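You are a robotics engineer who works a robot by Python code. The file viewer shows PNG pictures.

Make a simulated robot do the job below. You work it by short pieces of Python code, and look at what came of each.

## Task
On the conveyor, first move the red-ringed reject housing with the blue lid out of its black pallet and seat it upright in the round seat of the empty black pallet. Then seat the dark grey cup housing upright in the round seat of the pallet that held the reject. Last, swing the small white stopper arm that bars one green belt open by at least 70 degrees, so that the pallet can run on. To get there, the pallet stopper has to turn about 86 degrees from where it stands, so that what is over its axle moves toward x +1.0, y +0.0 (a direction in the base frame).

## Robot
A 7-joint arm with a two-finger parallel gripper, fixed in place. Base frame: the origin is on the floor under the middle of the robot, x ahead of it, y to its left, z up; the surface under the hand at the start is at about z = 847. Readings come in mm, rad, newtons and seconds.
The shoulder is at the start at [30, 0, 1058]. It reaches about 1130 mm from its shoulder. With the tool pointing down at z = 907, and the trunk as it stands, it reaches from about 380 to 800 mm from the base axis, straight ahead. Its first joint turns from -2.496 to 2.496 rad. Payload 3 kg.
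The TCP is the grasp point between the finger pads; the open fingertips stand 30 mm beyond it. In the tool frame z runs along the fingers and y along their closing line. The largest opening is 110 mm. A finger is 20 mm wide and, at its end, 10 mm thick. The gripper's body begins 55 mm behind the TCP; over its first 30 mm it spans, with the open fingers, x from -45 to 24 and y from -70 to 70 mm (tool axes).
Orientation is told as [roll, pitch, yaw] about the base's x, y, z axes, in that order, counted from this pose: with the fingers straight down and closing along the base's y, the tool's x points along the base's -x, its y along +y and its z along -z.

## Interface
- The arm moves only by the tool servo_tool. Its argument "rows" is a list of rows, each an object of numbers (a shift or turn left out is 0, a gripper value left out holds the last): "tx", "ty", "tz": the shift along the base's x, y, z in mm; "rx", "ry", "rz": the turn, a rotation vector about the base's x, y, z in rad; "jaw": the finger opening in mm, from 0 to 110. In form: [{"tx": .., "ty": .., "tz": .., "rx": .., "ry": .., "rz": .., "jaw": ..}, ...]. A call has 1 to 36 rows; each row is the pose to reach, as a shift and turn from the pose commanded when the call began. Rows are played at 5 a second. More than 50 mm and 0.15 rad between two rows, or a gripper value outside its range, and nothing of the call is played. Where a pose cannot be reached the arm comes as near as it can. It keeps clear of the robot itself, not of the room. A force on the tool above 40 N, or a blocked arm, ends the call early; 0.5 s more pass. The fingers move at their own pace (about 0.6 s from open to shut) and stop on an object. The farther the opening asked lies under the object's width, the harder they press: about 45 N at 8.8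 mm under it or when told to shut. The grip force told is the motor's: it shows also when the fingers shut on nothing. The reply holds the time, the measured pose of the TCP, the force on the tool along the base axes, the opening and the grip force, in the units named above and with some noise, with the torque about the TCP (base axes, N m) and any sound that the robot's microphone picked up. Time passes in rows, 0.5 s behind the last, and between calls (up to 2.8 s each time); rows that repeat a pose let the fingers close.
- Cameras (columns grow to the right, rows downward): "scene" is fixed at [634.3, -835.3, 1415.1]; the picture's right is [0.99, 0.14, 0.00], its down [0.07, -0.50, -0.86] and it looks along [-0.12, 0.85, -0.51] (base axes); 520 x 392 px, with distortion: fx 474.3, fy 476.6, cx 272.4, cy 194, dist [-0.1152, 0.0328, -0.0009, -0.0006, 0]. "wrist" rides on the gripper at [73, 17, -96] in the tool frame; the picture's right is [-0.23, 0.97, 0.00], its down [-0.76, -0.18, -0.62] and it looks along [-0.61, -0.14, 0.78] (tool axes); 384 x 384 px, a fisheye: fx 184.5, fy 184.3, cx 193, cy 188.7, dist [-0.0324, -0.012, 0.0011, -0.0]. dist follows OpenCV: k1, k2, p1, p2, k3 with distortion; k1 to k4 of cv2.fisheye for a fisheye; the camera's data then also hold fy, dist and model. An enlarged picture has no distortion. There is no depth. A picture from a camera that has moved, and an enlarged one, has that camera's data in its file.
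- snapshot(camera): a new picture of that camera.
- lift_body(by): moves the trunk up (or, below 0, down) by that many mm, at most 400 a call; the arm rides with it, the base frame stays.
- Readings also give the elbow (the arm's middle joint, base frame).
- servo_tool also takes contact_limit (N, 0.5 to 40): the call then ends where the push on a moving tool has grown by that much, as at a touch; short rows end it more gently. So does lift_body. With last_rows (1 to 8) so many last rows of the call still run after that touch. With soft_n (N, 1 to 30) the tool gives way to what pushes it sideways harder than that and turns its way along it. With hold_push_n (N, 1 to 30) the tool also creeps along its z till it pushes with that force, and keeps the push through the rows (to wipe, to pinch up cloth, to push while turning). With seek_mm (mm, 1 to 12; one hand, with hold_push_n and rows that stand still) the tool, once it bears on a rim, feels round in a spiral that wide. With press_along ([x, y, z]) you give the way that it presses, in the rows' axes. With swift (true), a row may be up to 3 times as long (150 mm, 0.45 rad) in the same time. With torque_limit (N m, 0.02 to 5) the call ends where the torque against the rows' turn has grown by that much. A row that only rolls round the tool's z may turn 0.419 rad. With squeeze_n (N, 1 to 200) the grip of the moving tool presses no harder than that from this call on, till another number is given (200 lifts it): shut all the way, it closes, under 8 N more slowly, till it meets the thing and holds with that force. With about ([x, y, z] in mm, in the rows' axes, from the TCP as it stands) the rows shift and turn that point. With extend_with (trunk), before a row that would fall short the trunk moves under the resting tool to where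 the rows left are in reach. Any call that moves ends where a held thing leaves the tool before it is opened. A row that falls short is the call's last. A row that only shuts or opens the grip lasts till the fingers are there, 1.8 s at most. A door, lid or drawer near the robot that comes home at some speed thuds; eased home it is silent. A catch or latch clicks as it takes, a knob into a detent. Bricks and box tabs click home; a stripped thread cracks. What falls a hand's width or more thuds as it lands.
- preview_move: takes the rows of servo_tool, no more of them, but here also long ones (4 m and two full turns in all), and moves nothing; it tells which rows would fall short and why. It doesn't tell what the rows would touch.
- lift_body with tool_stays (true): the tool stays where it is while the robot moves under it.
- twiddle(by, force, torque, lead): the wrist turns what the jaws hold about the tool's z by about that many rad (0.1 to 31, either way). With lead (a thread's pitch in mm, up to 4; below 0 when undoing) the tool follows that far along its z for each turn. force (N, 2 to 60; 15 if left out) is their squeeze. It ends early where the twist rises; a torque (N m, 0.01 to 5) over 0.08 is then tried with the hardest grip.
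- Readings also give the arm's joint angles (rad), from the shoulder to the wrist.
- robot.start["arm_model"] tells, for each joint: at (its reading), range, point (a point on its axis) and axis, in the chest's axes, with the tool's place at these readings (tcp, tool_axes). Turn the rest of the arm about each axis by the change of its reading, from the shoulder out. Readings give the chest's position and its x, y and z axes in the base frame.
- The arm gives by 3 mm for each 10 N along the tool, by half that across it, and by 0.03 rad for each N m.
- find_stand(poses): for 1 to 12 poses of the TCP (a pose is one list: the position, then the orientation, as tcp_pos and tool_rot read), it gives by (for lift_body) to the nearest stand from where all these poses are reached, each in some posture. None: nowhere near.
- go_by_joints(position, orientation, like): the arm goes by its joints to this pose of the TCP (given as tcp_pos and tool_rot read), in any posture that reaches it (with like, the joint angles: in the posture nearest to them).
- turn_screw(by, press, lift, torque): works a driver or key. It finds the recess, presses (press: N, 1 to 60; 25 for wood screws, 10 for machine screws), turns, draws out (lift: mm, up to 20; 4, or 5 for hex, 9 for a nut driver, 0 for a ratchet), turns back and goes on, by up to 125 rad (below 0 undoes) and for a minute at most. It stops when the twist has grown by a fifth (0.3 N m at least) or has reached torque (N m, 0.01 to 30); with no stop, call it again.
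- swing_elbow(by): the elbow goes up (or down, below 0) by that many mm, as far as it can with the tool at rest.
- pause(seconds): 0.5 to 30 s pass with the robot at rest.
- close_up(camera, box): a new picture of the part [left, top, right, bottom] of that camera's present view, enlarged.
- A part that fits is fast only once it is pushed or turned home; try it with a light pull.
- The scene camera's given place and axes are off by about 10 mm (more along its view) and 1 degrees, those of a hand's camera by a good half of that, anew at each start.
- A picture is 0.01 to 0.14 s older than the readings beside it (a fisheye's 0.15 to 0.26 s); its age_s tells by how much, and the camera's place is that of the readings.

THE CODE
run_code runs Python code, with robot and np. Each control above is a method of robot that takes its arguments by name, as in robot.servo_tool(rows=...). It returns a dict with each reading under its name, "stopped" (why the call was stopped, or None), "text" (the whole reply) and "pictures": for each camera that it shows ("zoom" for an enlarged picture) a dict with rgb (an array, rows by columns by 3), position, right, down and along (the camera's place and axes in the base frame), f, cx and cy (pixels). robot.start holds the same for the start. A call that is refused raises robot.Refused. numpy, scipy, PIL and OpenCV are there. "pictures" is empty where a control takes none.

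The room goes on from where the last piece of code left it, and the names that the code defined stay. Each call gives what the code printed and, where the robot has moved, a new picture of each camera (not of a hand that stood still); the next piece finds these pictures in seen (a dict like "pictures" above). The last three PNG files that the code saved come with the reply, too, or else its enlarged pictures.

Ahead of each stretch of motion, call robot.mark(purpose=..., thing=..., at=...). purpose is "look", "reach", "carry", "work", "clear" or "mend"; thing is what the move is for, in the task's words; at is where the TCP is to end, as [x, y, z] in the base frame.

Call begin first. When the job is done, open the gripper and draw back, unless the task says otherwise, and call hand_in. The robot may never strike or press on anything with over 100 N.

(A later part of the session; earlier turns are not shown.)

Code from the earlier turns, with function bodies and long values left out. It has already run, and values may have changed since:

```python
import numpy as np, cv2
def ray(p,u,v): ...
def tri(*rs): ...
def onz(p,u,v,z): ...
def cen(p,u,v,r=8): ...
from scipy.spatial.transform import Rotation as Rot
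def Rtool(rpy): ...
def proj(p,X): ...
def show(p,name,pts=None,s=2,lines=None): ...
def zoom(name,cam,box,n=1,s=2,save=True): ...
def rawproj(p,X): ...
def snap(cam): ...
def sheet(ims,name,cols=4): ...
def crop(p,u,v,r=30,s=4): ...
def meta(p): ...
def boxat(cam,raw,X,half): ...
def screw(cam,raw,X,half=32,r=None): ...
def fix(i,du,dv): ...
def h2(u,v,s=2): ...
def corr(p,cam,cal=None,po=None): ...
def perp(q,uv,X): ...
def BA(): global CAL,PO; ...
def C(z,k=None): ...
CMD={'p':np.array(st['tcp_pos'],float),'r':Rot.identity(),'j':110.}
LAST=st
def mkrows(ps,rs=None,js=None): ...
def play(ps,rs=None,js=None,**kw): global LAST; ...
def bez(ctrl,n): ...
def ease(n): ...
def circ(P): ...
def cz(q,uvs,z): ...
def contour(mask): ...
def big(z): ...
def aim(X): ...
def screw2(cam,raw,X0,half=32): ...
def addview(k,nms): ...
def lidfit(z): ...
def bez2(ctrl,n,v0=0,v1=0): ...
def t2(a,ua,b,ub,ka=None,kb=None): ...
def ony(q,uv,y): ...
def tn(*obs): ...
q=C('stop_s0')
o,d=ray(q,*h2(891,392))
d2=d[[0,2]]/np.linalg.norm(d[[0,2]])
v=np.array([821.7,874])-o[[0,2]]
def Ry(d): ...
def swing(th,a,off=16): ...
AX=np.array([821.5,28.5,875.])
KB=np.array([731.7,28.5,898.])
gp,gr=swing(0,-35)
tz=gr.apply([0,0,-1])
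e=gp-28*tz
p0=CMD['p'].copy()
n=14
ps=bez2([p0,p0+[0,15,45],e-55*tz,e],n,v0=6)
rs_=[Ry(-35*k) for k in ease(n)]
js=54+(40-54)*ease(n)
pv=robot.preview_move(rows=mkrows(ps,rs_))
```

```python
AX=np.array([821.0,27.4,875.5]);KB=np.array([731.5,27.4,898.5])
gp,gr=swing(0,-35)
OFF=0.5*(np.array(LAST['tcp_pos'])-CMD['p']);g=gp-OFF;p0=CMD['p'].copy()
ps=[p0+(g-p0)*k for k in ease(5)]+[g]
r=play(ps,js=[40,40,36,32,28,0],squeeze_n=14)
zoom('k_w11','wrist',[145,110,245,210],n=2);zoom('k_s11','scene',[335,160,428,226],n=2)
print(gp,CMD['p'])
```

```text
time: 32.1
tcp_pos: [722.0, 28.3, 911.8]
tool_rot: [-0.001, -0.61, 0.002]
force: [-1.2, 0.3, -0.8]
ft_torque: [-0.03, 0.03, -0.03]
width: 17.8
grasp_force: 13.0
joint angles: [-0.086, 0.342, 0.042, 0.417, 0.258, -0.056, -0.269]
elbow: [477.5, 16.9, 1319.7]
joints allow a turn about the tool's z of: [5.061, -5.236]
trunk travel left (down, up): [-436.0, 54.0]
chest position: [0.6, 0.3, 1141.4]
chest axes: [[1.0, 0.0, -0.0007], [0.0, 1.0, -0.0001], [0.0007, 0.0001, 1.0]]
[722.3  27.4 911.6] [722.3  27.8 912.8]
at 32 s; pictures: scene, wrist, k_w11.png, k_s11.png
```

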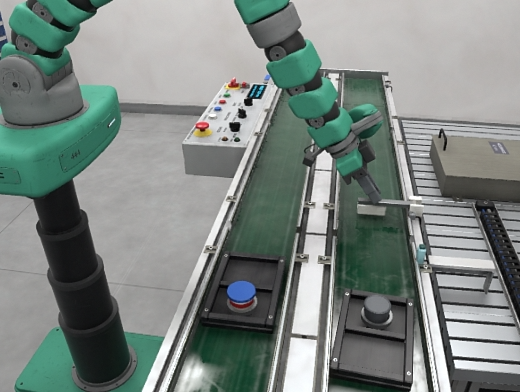

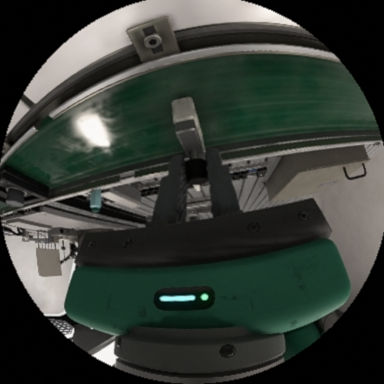

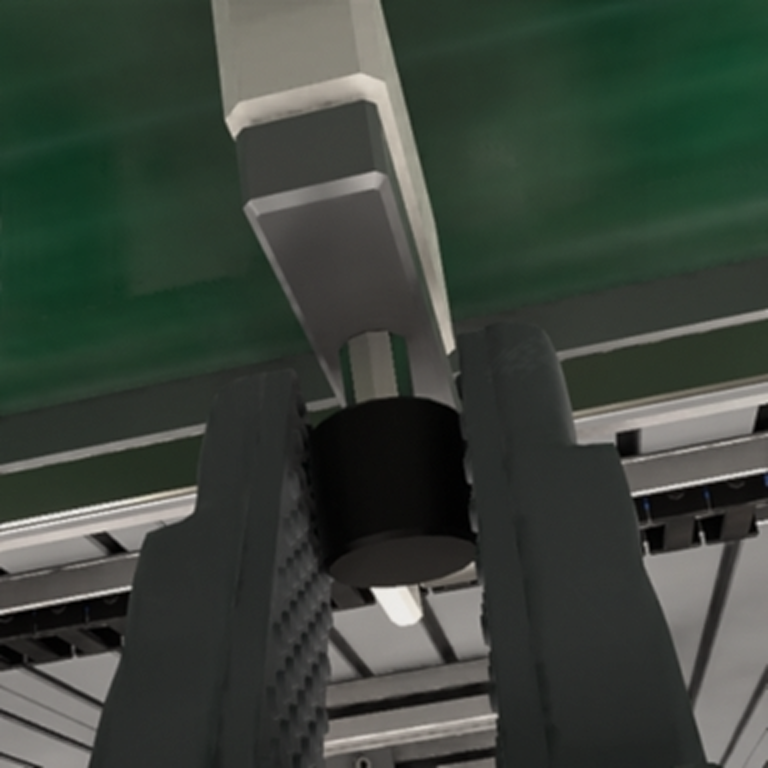

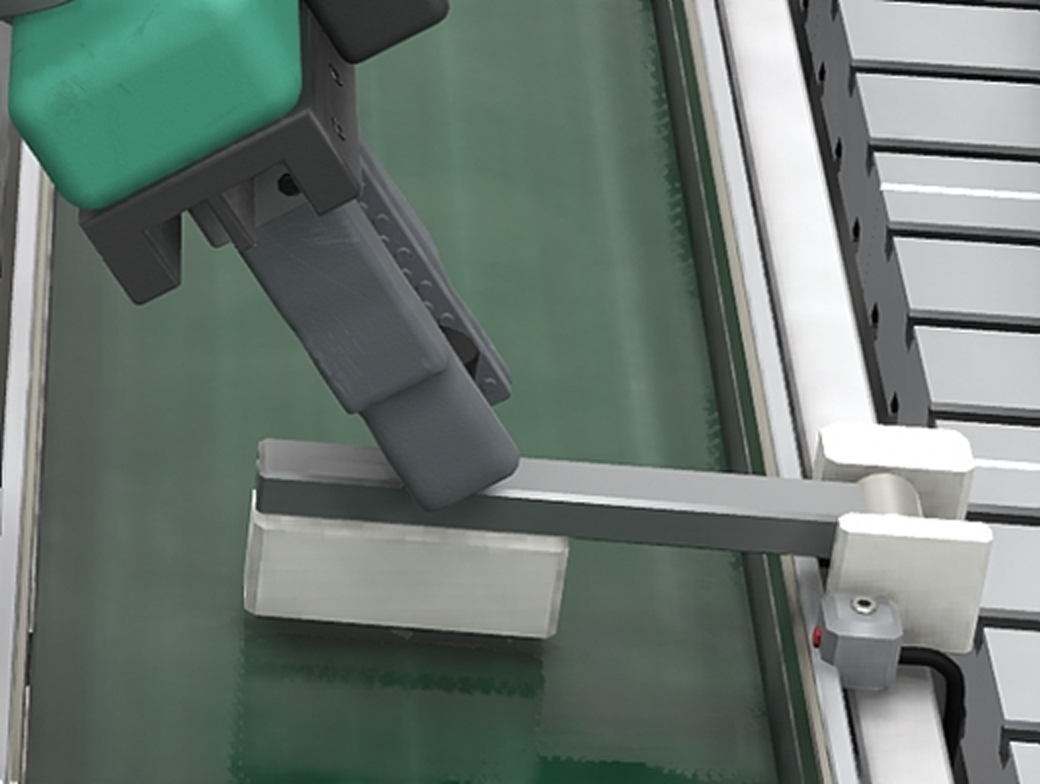

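```python
OFF=CMD['p']-gp
A=lambda t:-35+(21)*t/86
robot.mark(purpose='work',thing='small white stopper arm',at=[float(v) for v in swing(86,A(86))[0]])
ths=[1.5,4]+list(np.arange(7,77,3.))
L=[swing(t,A(t)) for t in ths]
r=play([l[0]+OFF for l in L],[l[1] for l in L],contact_limit=15)
print(ths[-1],L[-1][0])
zoom('k_w12','wrist',[135,90,255,210],n=2);zoom('k_s12','scene',[370,125,470,226],n=2)
```

```text
time: 37.7
tcp_pos: [817.2, 27.9, 982.0]
tool_rot: [0.003, -0.283, -0.001]
force: [-1.0, -0.5, 2.5]
ft_torque: [0.02, 0.06, -0.03]
width: 17.8
grasp_force: 12.3
joint angles: [0.271, 0.438, -0.218, 0.122, 0.075, 0.346, 0.14]
elbow: [531.3, 0.0, 1305.9]
joints allow a turn about the tool's z of: [3.142, -3.142]
trunk travel left (down, up): [-436.0, 54.0]
chest position: [0.5, 0.2, 1141.5]
chest axes: [[1.0, 0.0, -0.0006], [0.0, 1.0, 0.0], [0.0006, 0.0, 1.0]]
76.0 [817.1  27.4 983.3]
at 38 s; pictures: scene, wrist, k_w12.png, k_s12.png
```

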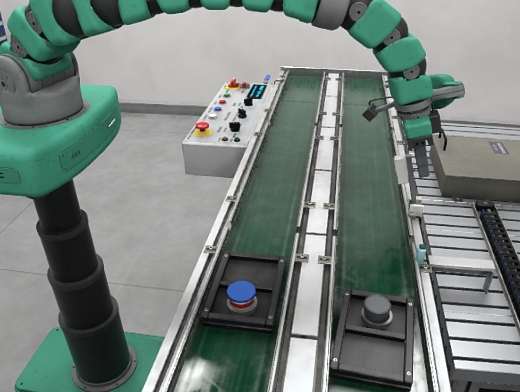

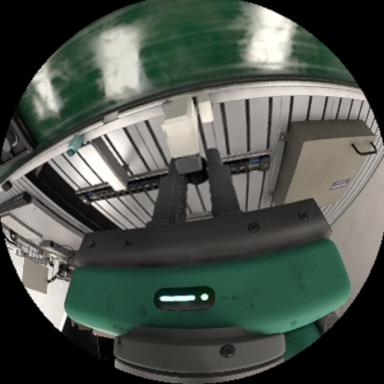

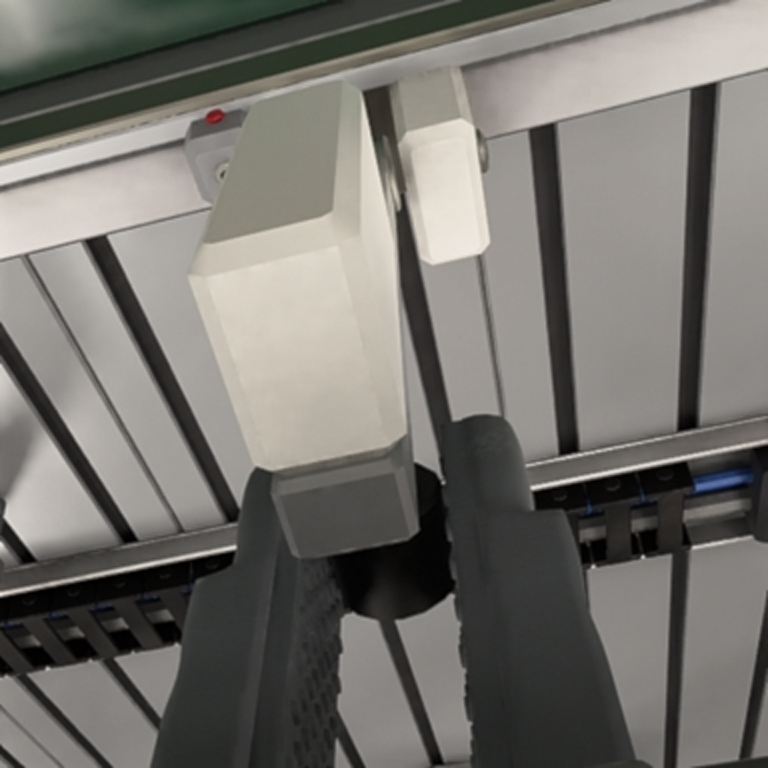

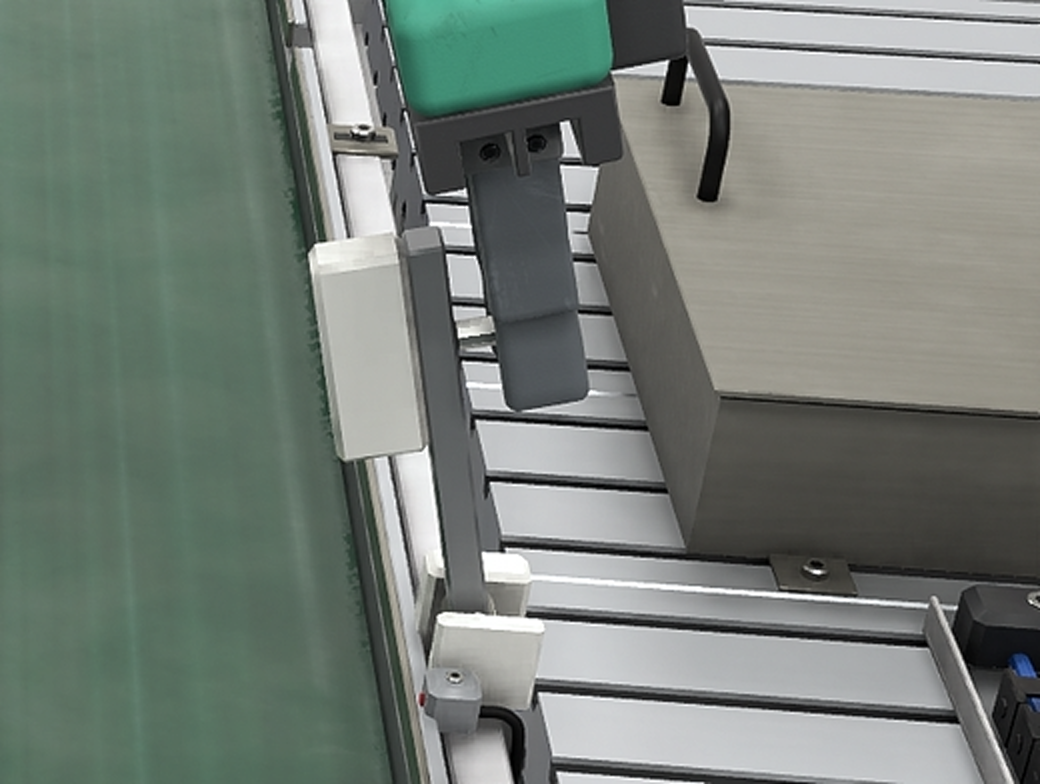

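```python
def ang(z,a,b):
    P,Q=ony(C(z),a,20.7),ony(C(z),b,20.7);return np.degrees(np.arctan2(P[2]-Q[2],Q[0]-P[0])),P,Q
print(ang('k_s12',(409,256),(453,610)))
L=[swing(t,A(t)) for t in(78,80.5,82.5,84,85.3,86.3,87)]
r=play([l[0]+OFF for l in L],[l[1] for l in L],contact_limit=5)
zoom('k_w13','wrist',[135,90,255,210],n=2);zoom('k_s13','scene',[370,125,470,226],n=2)
```

```text
(np.float64(75.7558526950159), array([787.1,  20.7, 988.4]), array([814.1,  20.7, 882.1]))
time: 39.6
tcp_pos: [835.1, 29.2, 982.6]
tool_rot: [-0.002, -0.241, -0.001]
force: [0.0, -1.4, -0.8]
ft_torque: [0.05, -0.01, 0.0]
width: 17.7
grasp_force: 12.5
joint angles: [0.267, 0.497, -0.209, 0.026, -0.005, 0.433, 0.155]
elbow: [543.4, -6.5, 1263.8]
joints allow a turn about the tool's z of: [2.967, -3.142]
trunk travel left (down, up): [-436.0, 54.0]
chest position: [0.8, 0.1, 1141.4]
chest axes: [[1.0, 0.0, -0.0009], [0.0, 1.0, 0.0001], [0.0009, -0.0001, 1.0]]
at 40 s; pictures: scene, wrist, k_w13.png, k_s13.png
```

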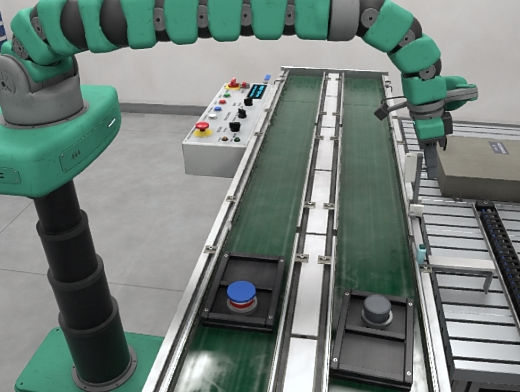

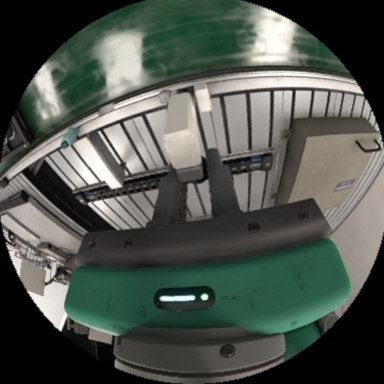

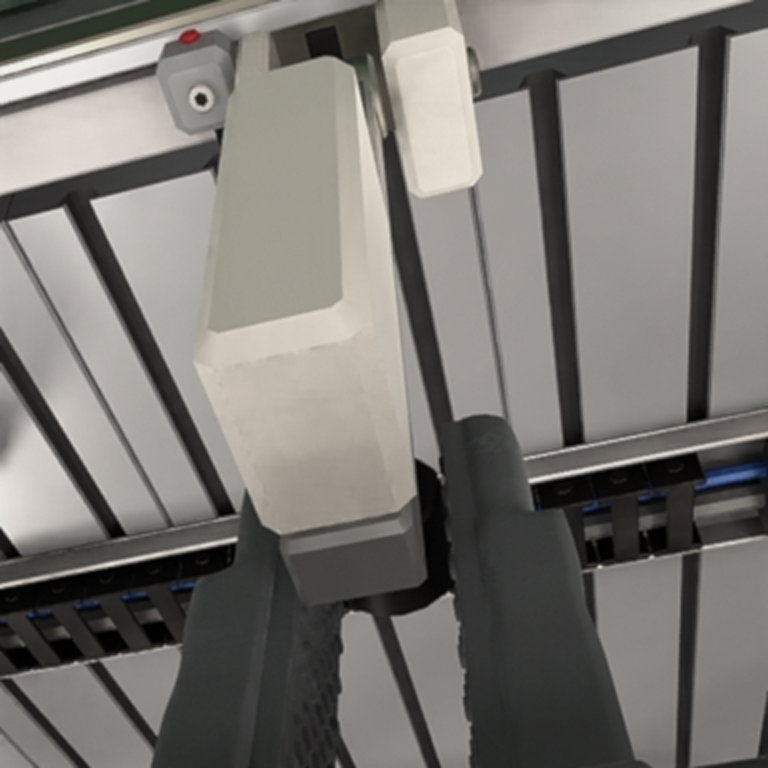

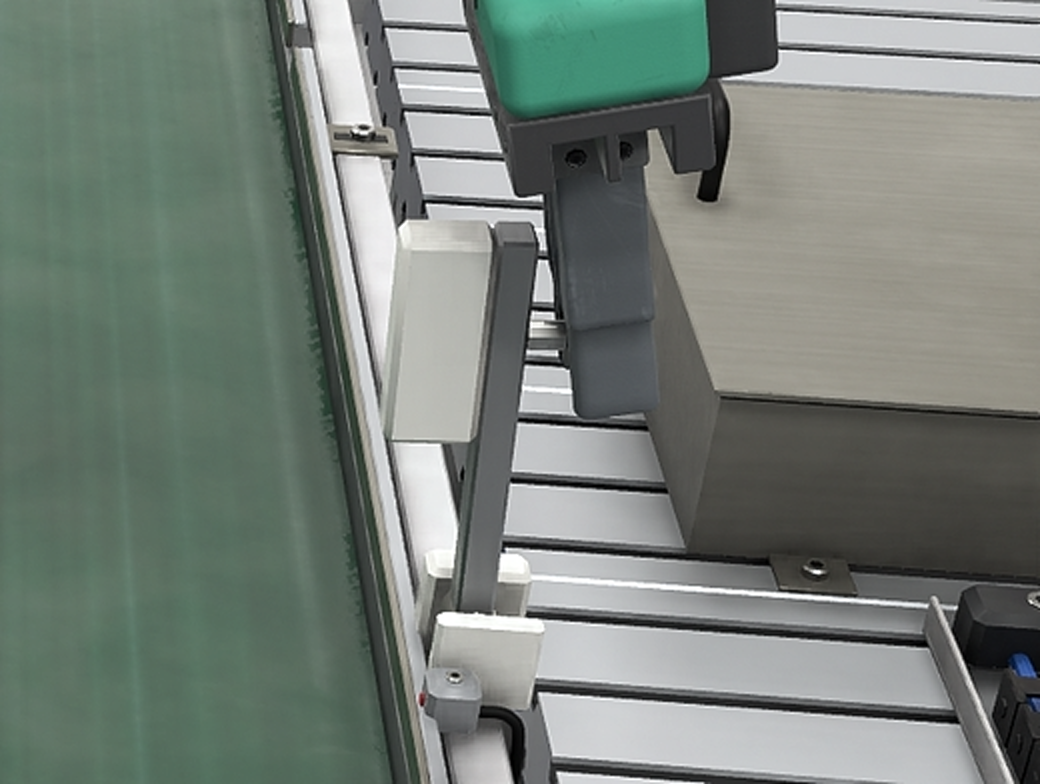

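```python
print(ang('k_s13',(500,250),(460,608)))
p0=CMD['p'].copy();e=p0+[-70,0,100]
robot.mark(purpose='clear',thing='small white stopper arm',at=[float(v) for v in e])
ps=[p0]+bez2([p0,p0+[-18,0,60],e],8)
pv=robot.preview_move(rows=mkrows(ps));print(pv['text'])
if 'every row' in pv['text']: r=play(ps,js=[55]*len(ps))
zoom('k_s14','scene',[370,125,470,226],n=2);zoom('cup_s14','scene',[345,275,415,340],n=2);zoom('rej_s14','scene',[210,268,272,322],n=2)
```

```text
(np.float64(86.66314951368825), array([809.5,  20.7, 991.7]), array([815.8,  20.7, 882.9]))
every row is in reach
time: 42.3
tcp_pos: [765.5, 29.1, 1080.5]
tool_rot: [0.0, -0.241, -0.001]
force: [0.6, -0.5, 0.7]
ft_torque: [-0.02, -0.05, 0.03]
width: 54.8
grasp_force: 0.1
joint angles: [0.286, 0.337, -0.239, 0.187, 0.234, 0.367, 0.077]
elbow: [486.0, 11.1, 1404.2]
joints allow a turn about the tool's z of: [2.967, -3.316]
trunk travel left (down, up): [-436.0, 54.0]
chest position: [0.2, 0.4, 1141.9]
chest axes: [[1.0, 0.0, -0.0009], [0.0, 1.0, 0.0], [0.0009, 0.0, 1.0]]
at 42 s; pictures: scene, wrist, k_s14.png, cup_s14.png, rej_s14.png
```

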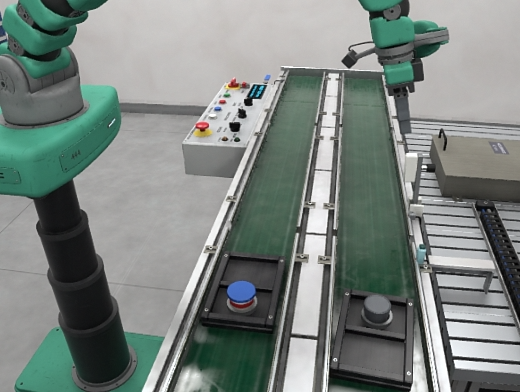

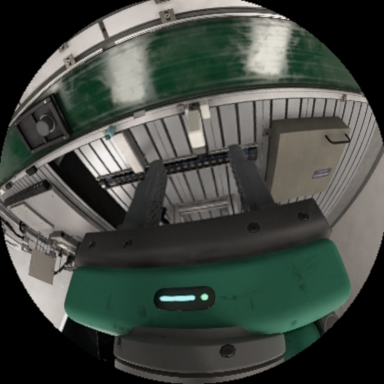

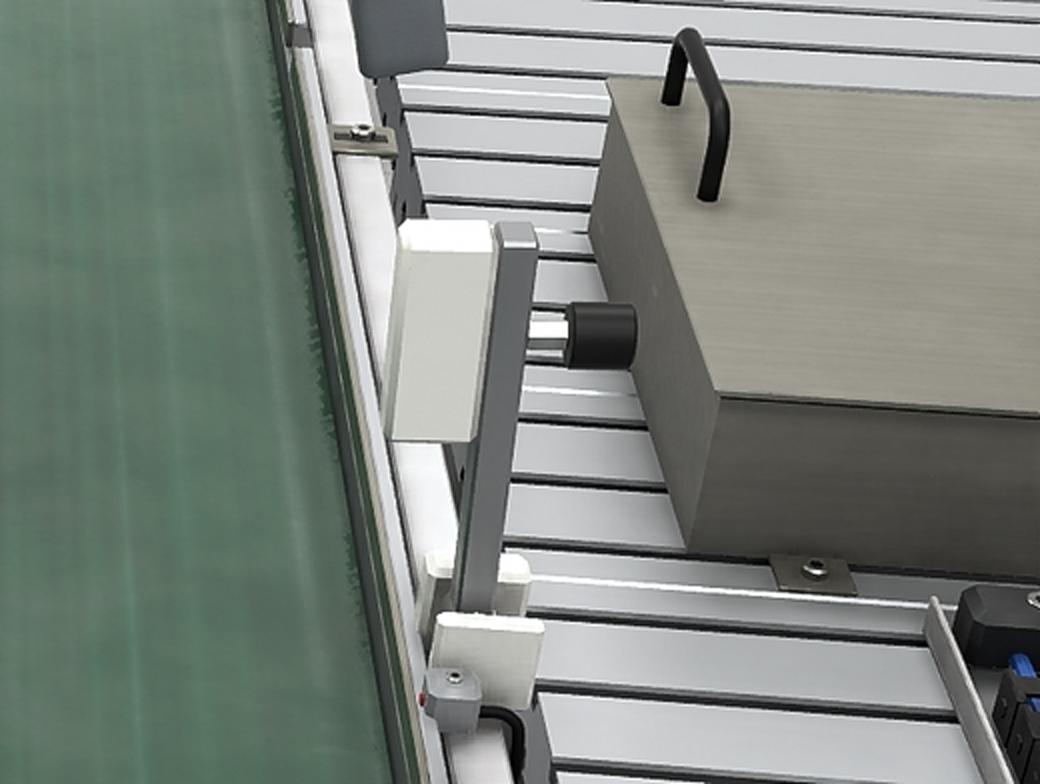

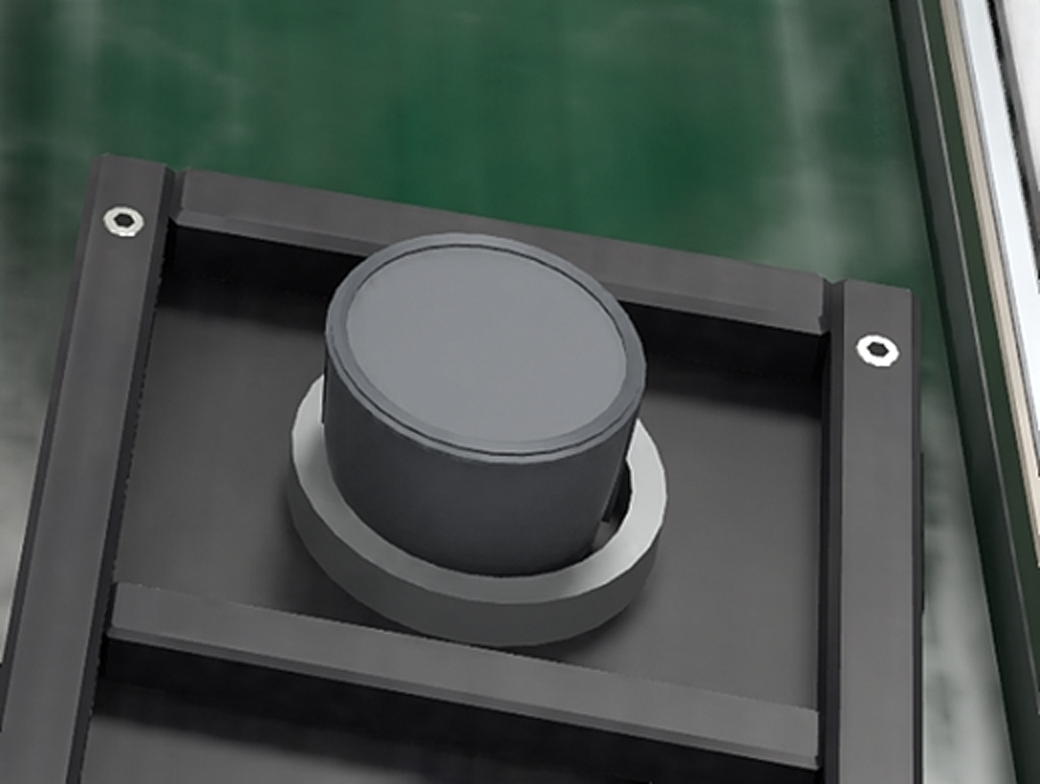

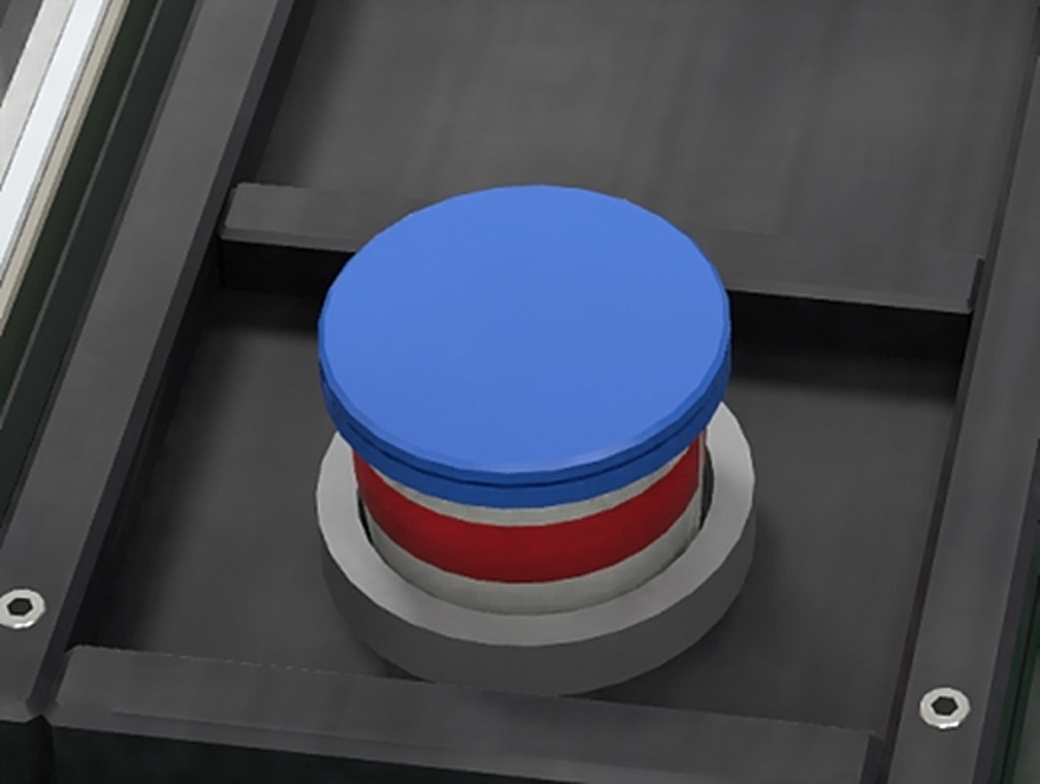

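Request:
hand_in()

```text
Handed in.
```

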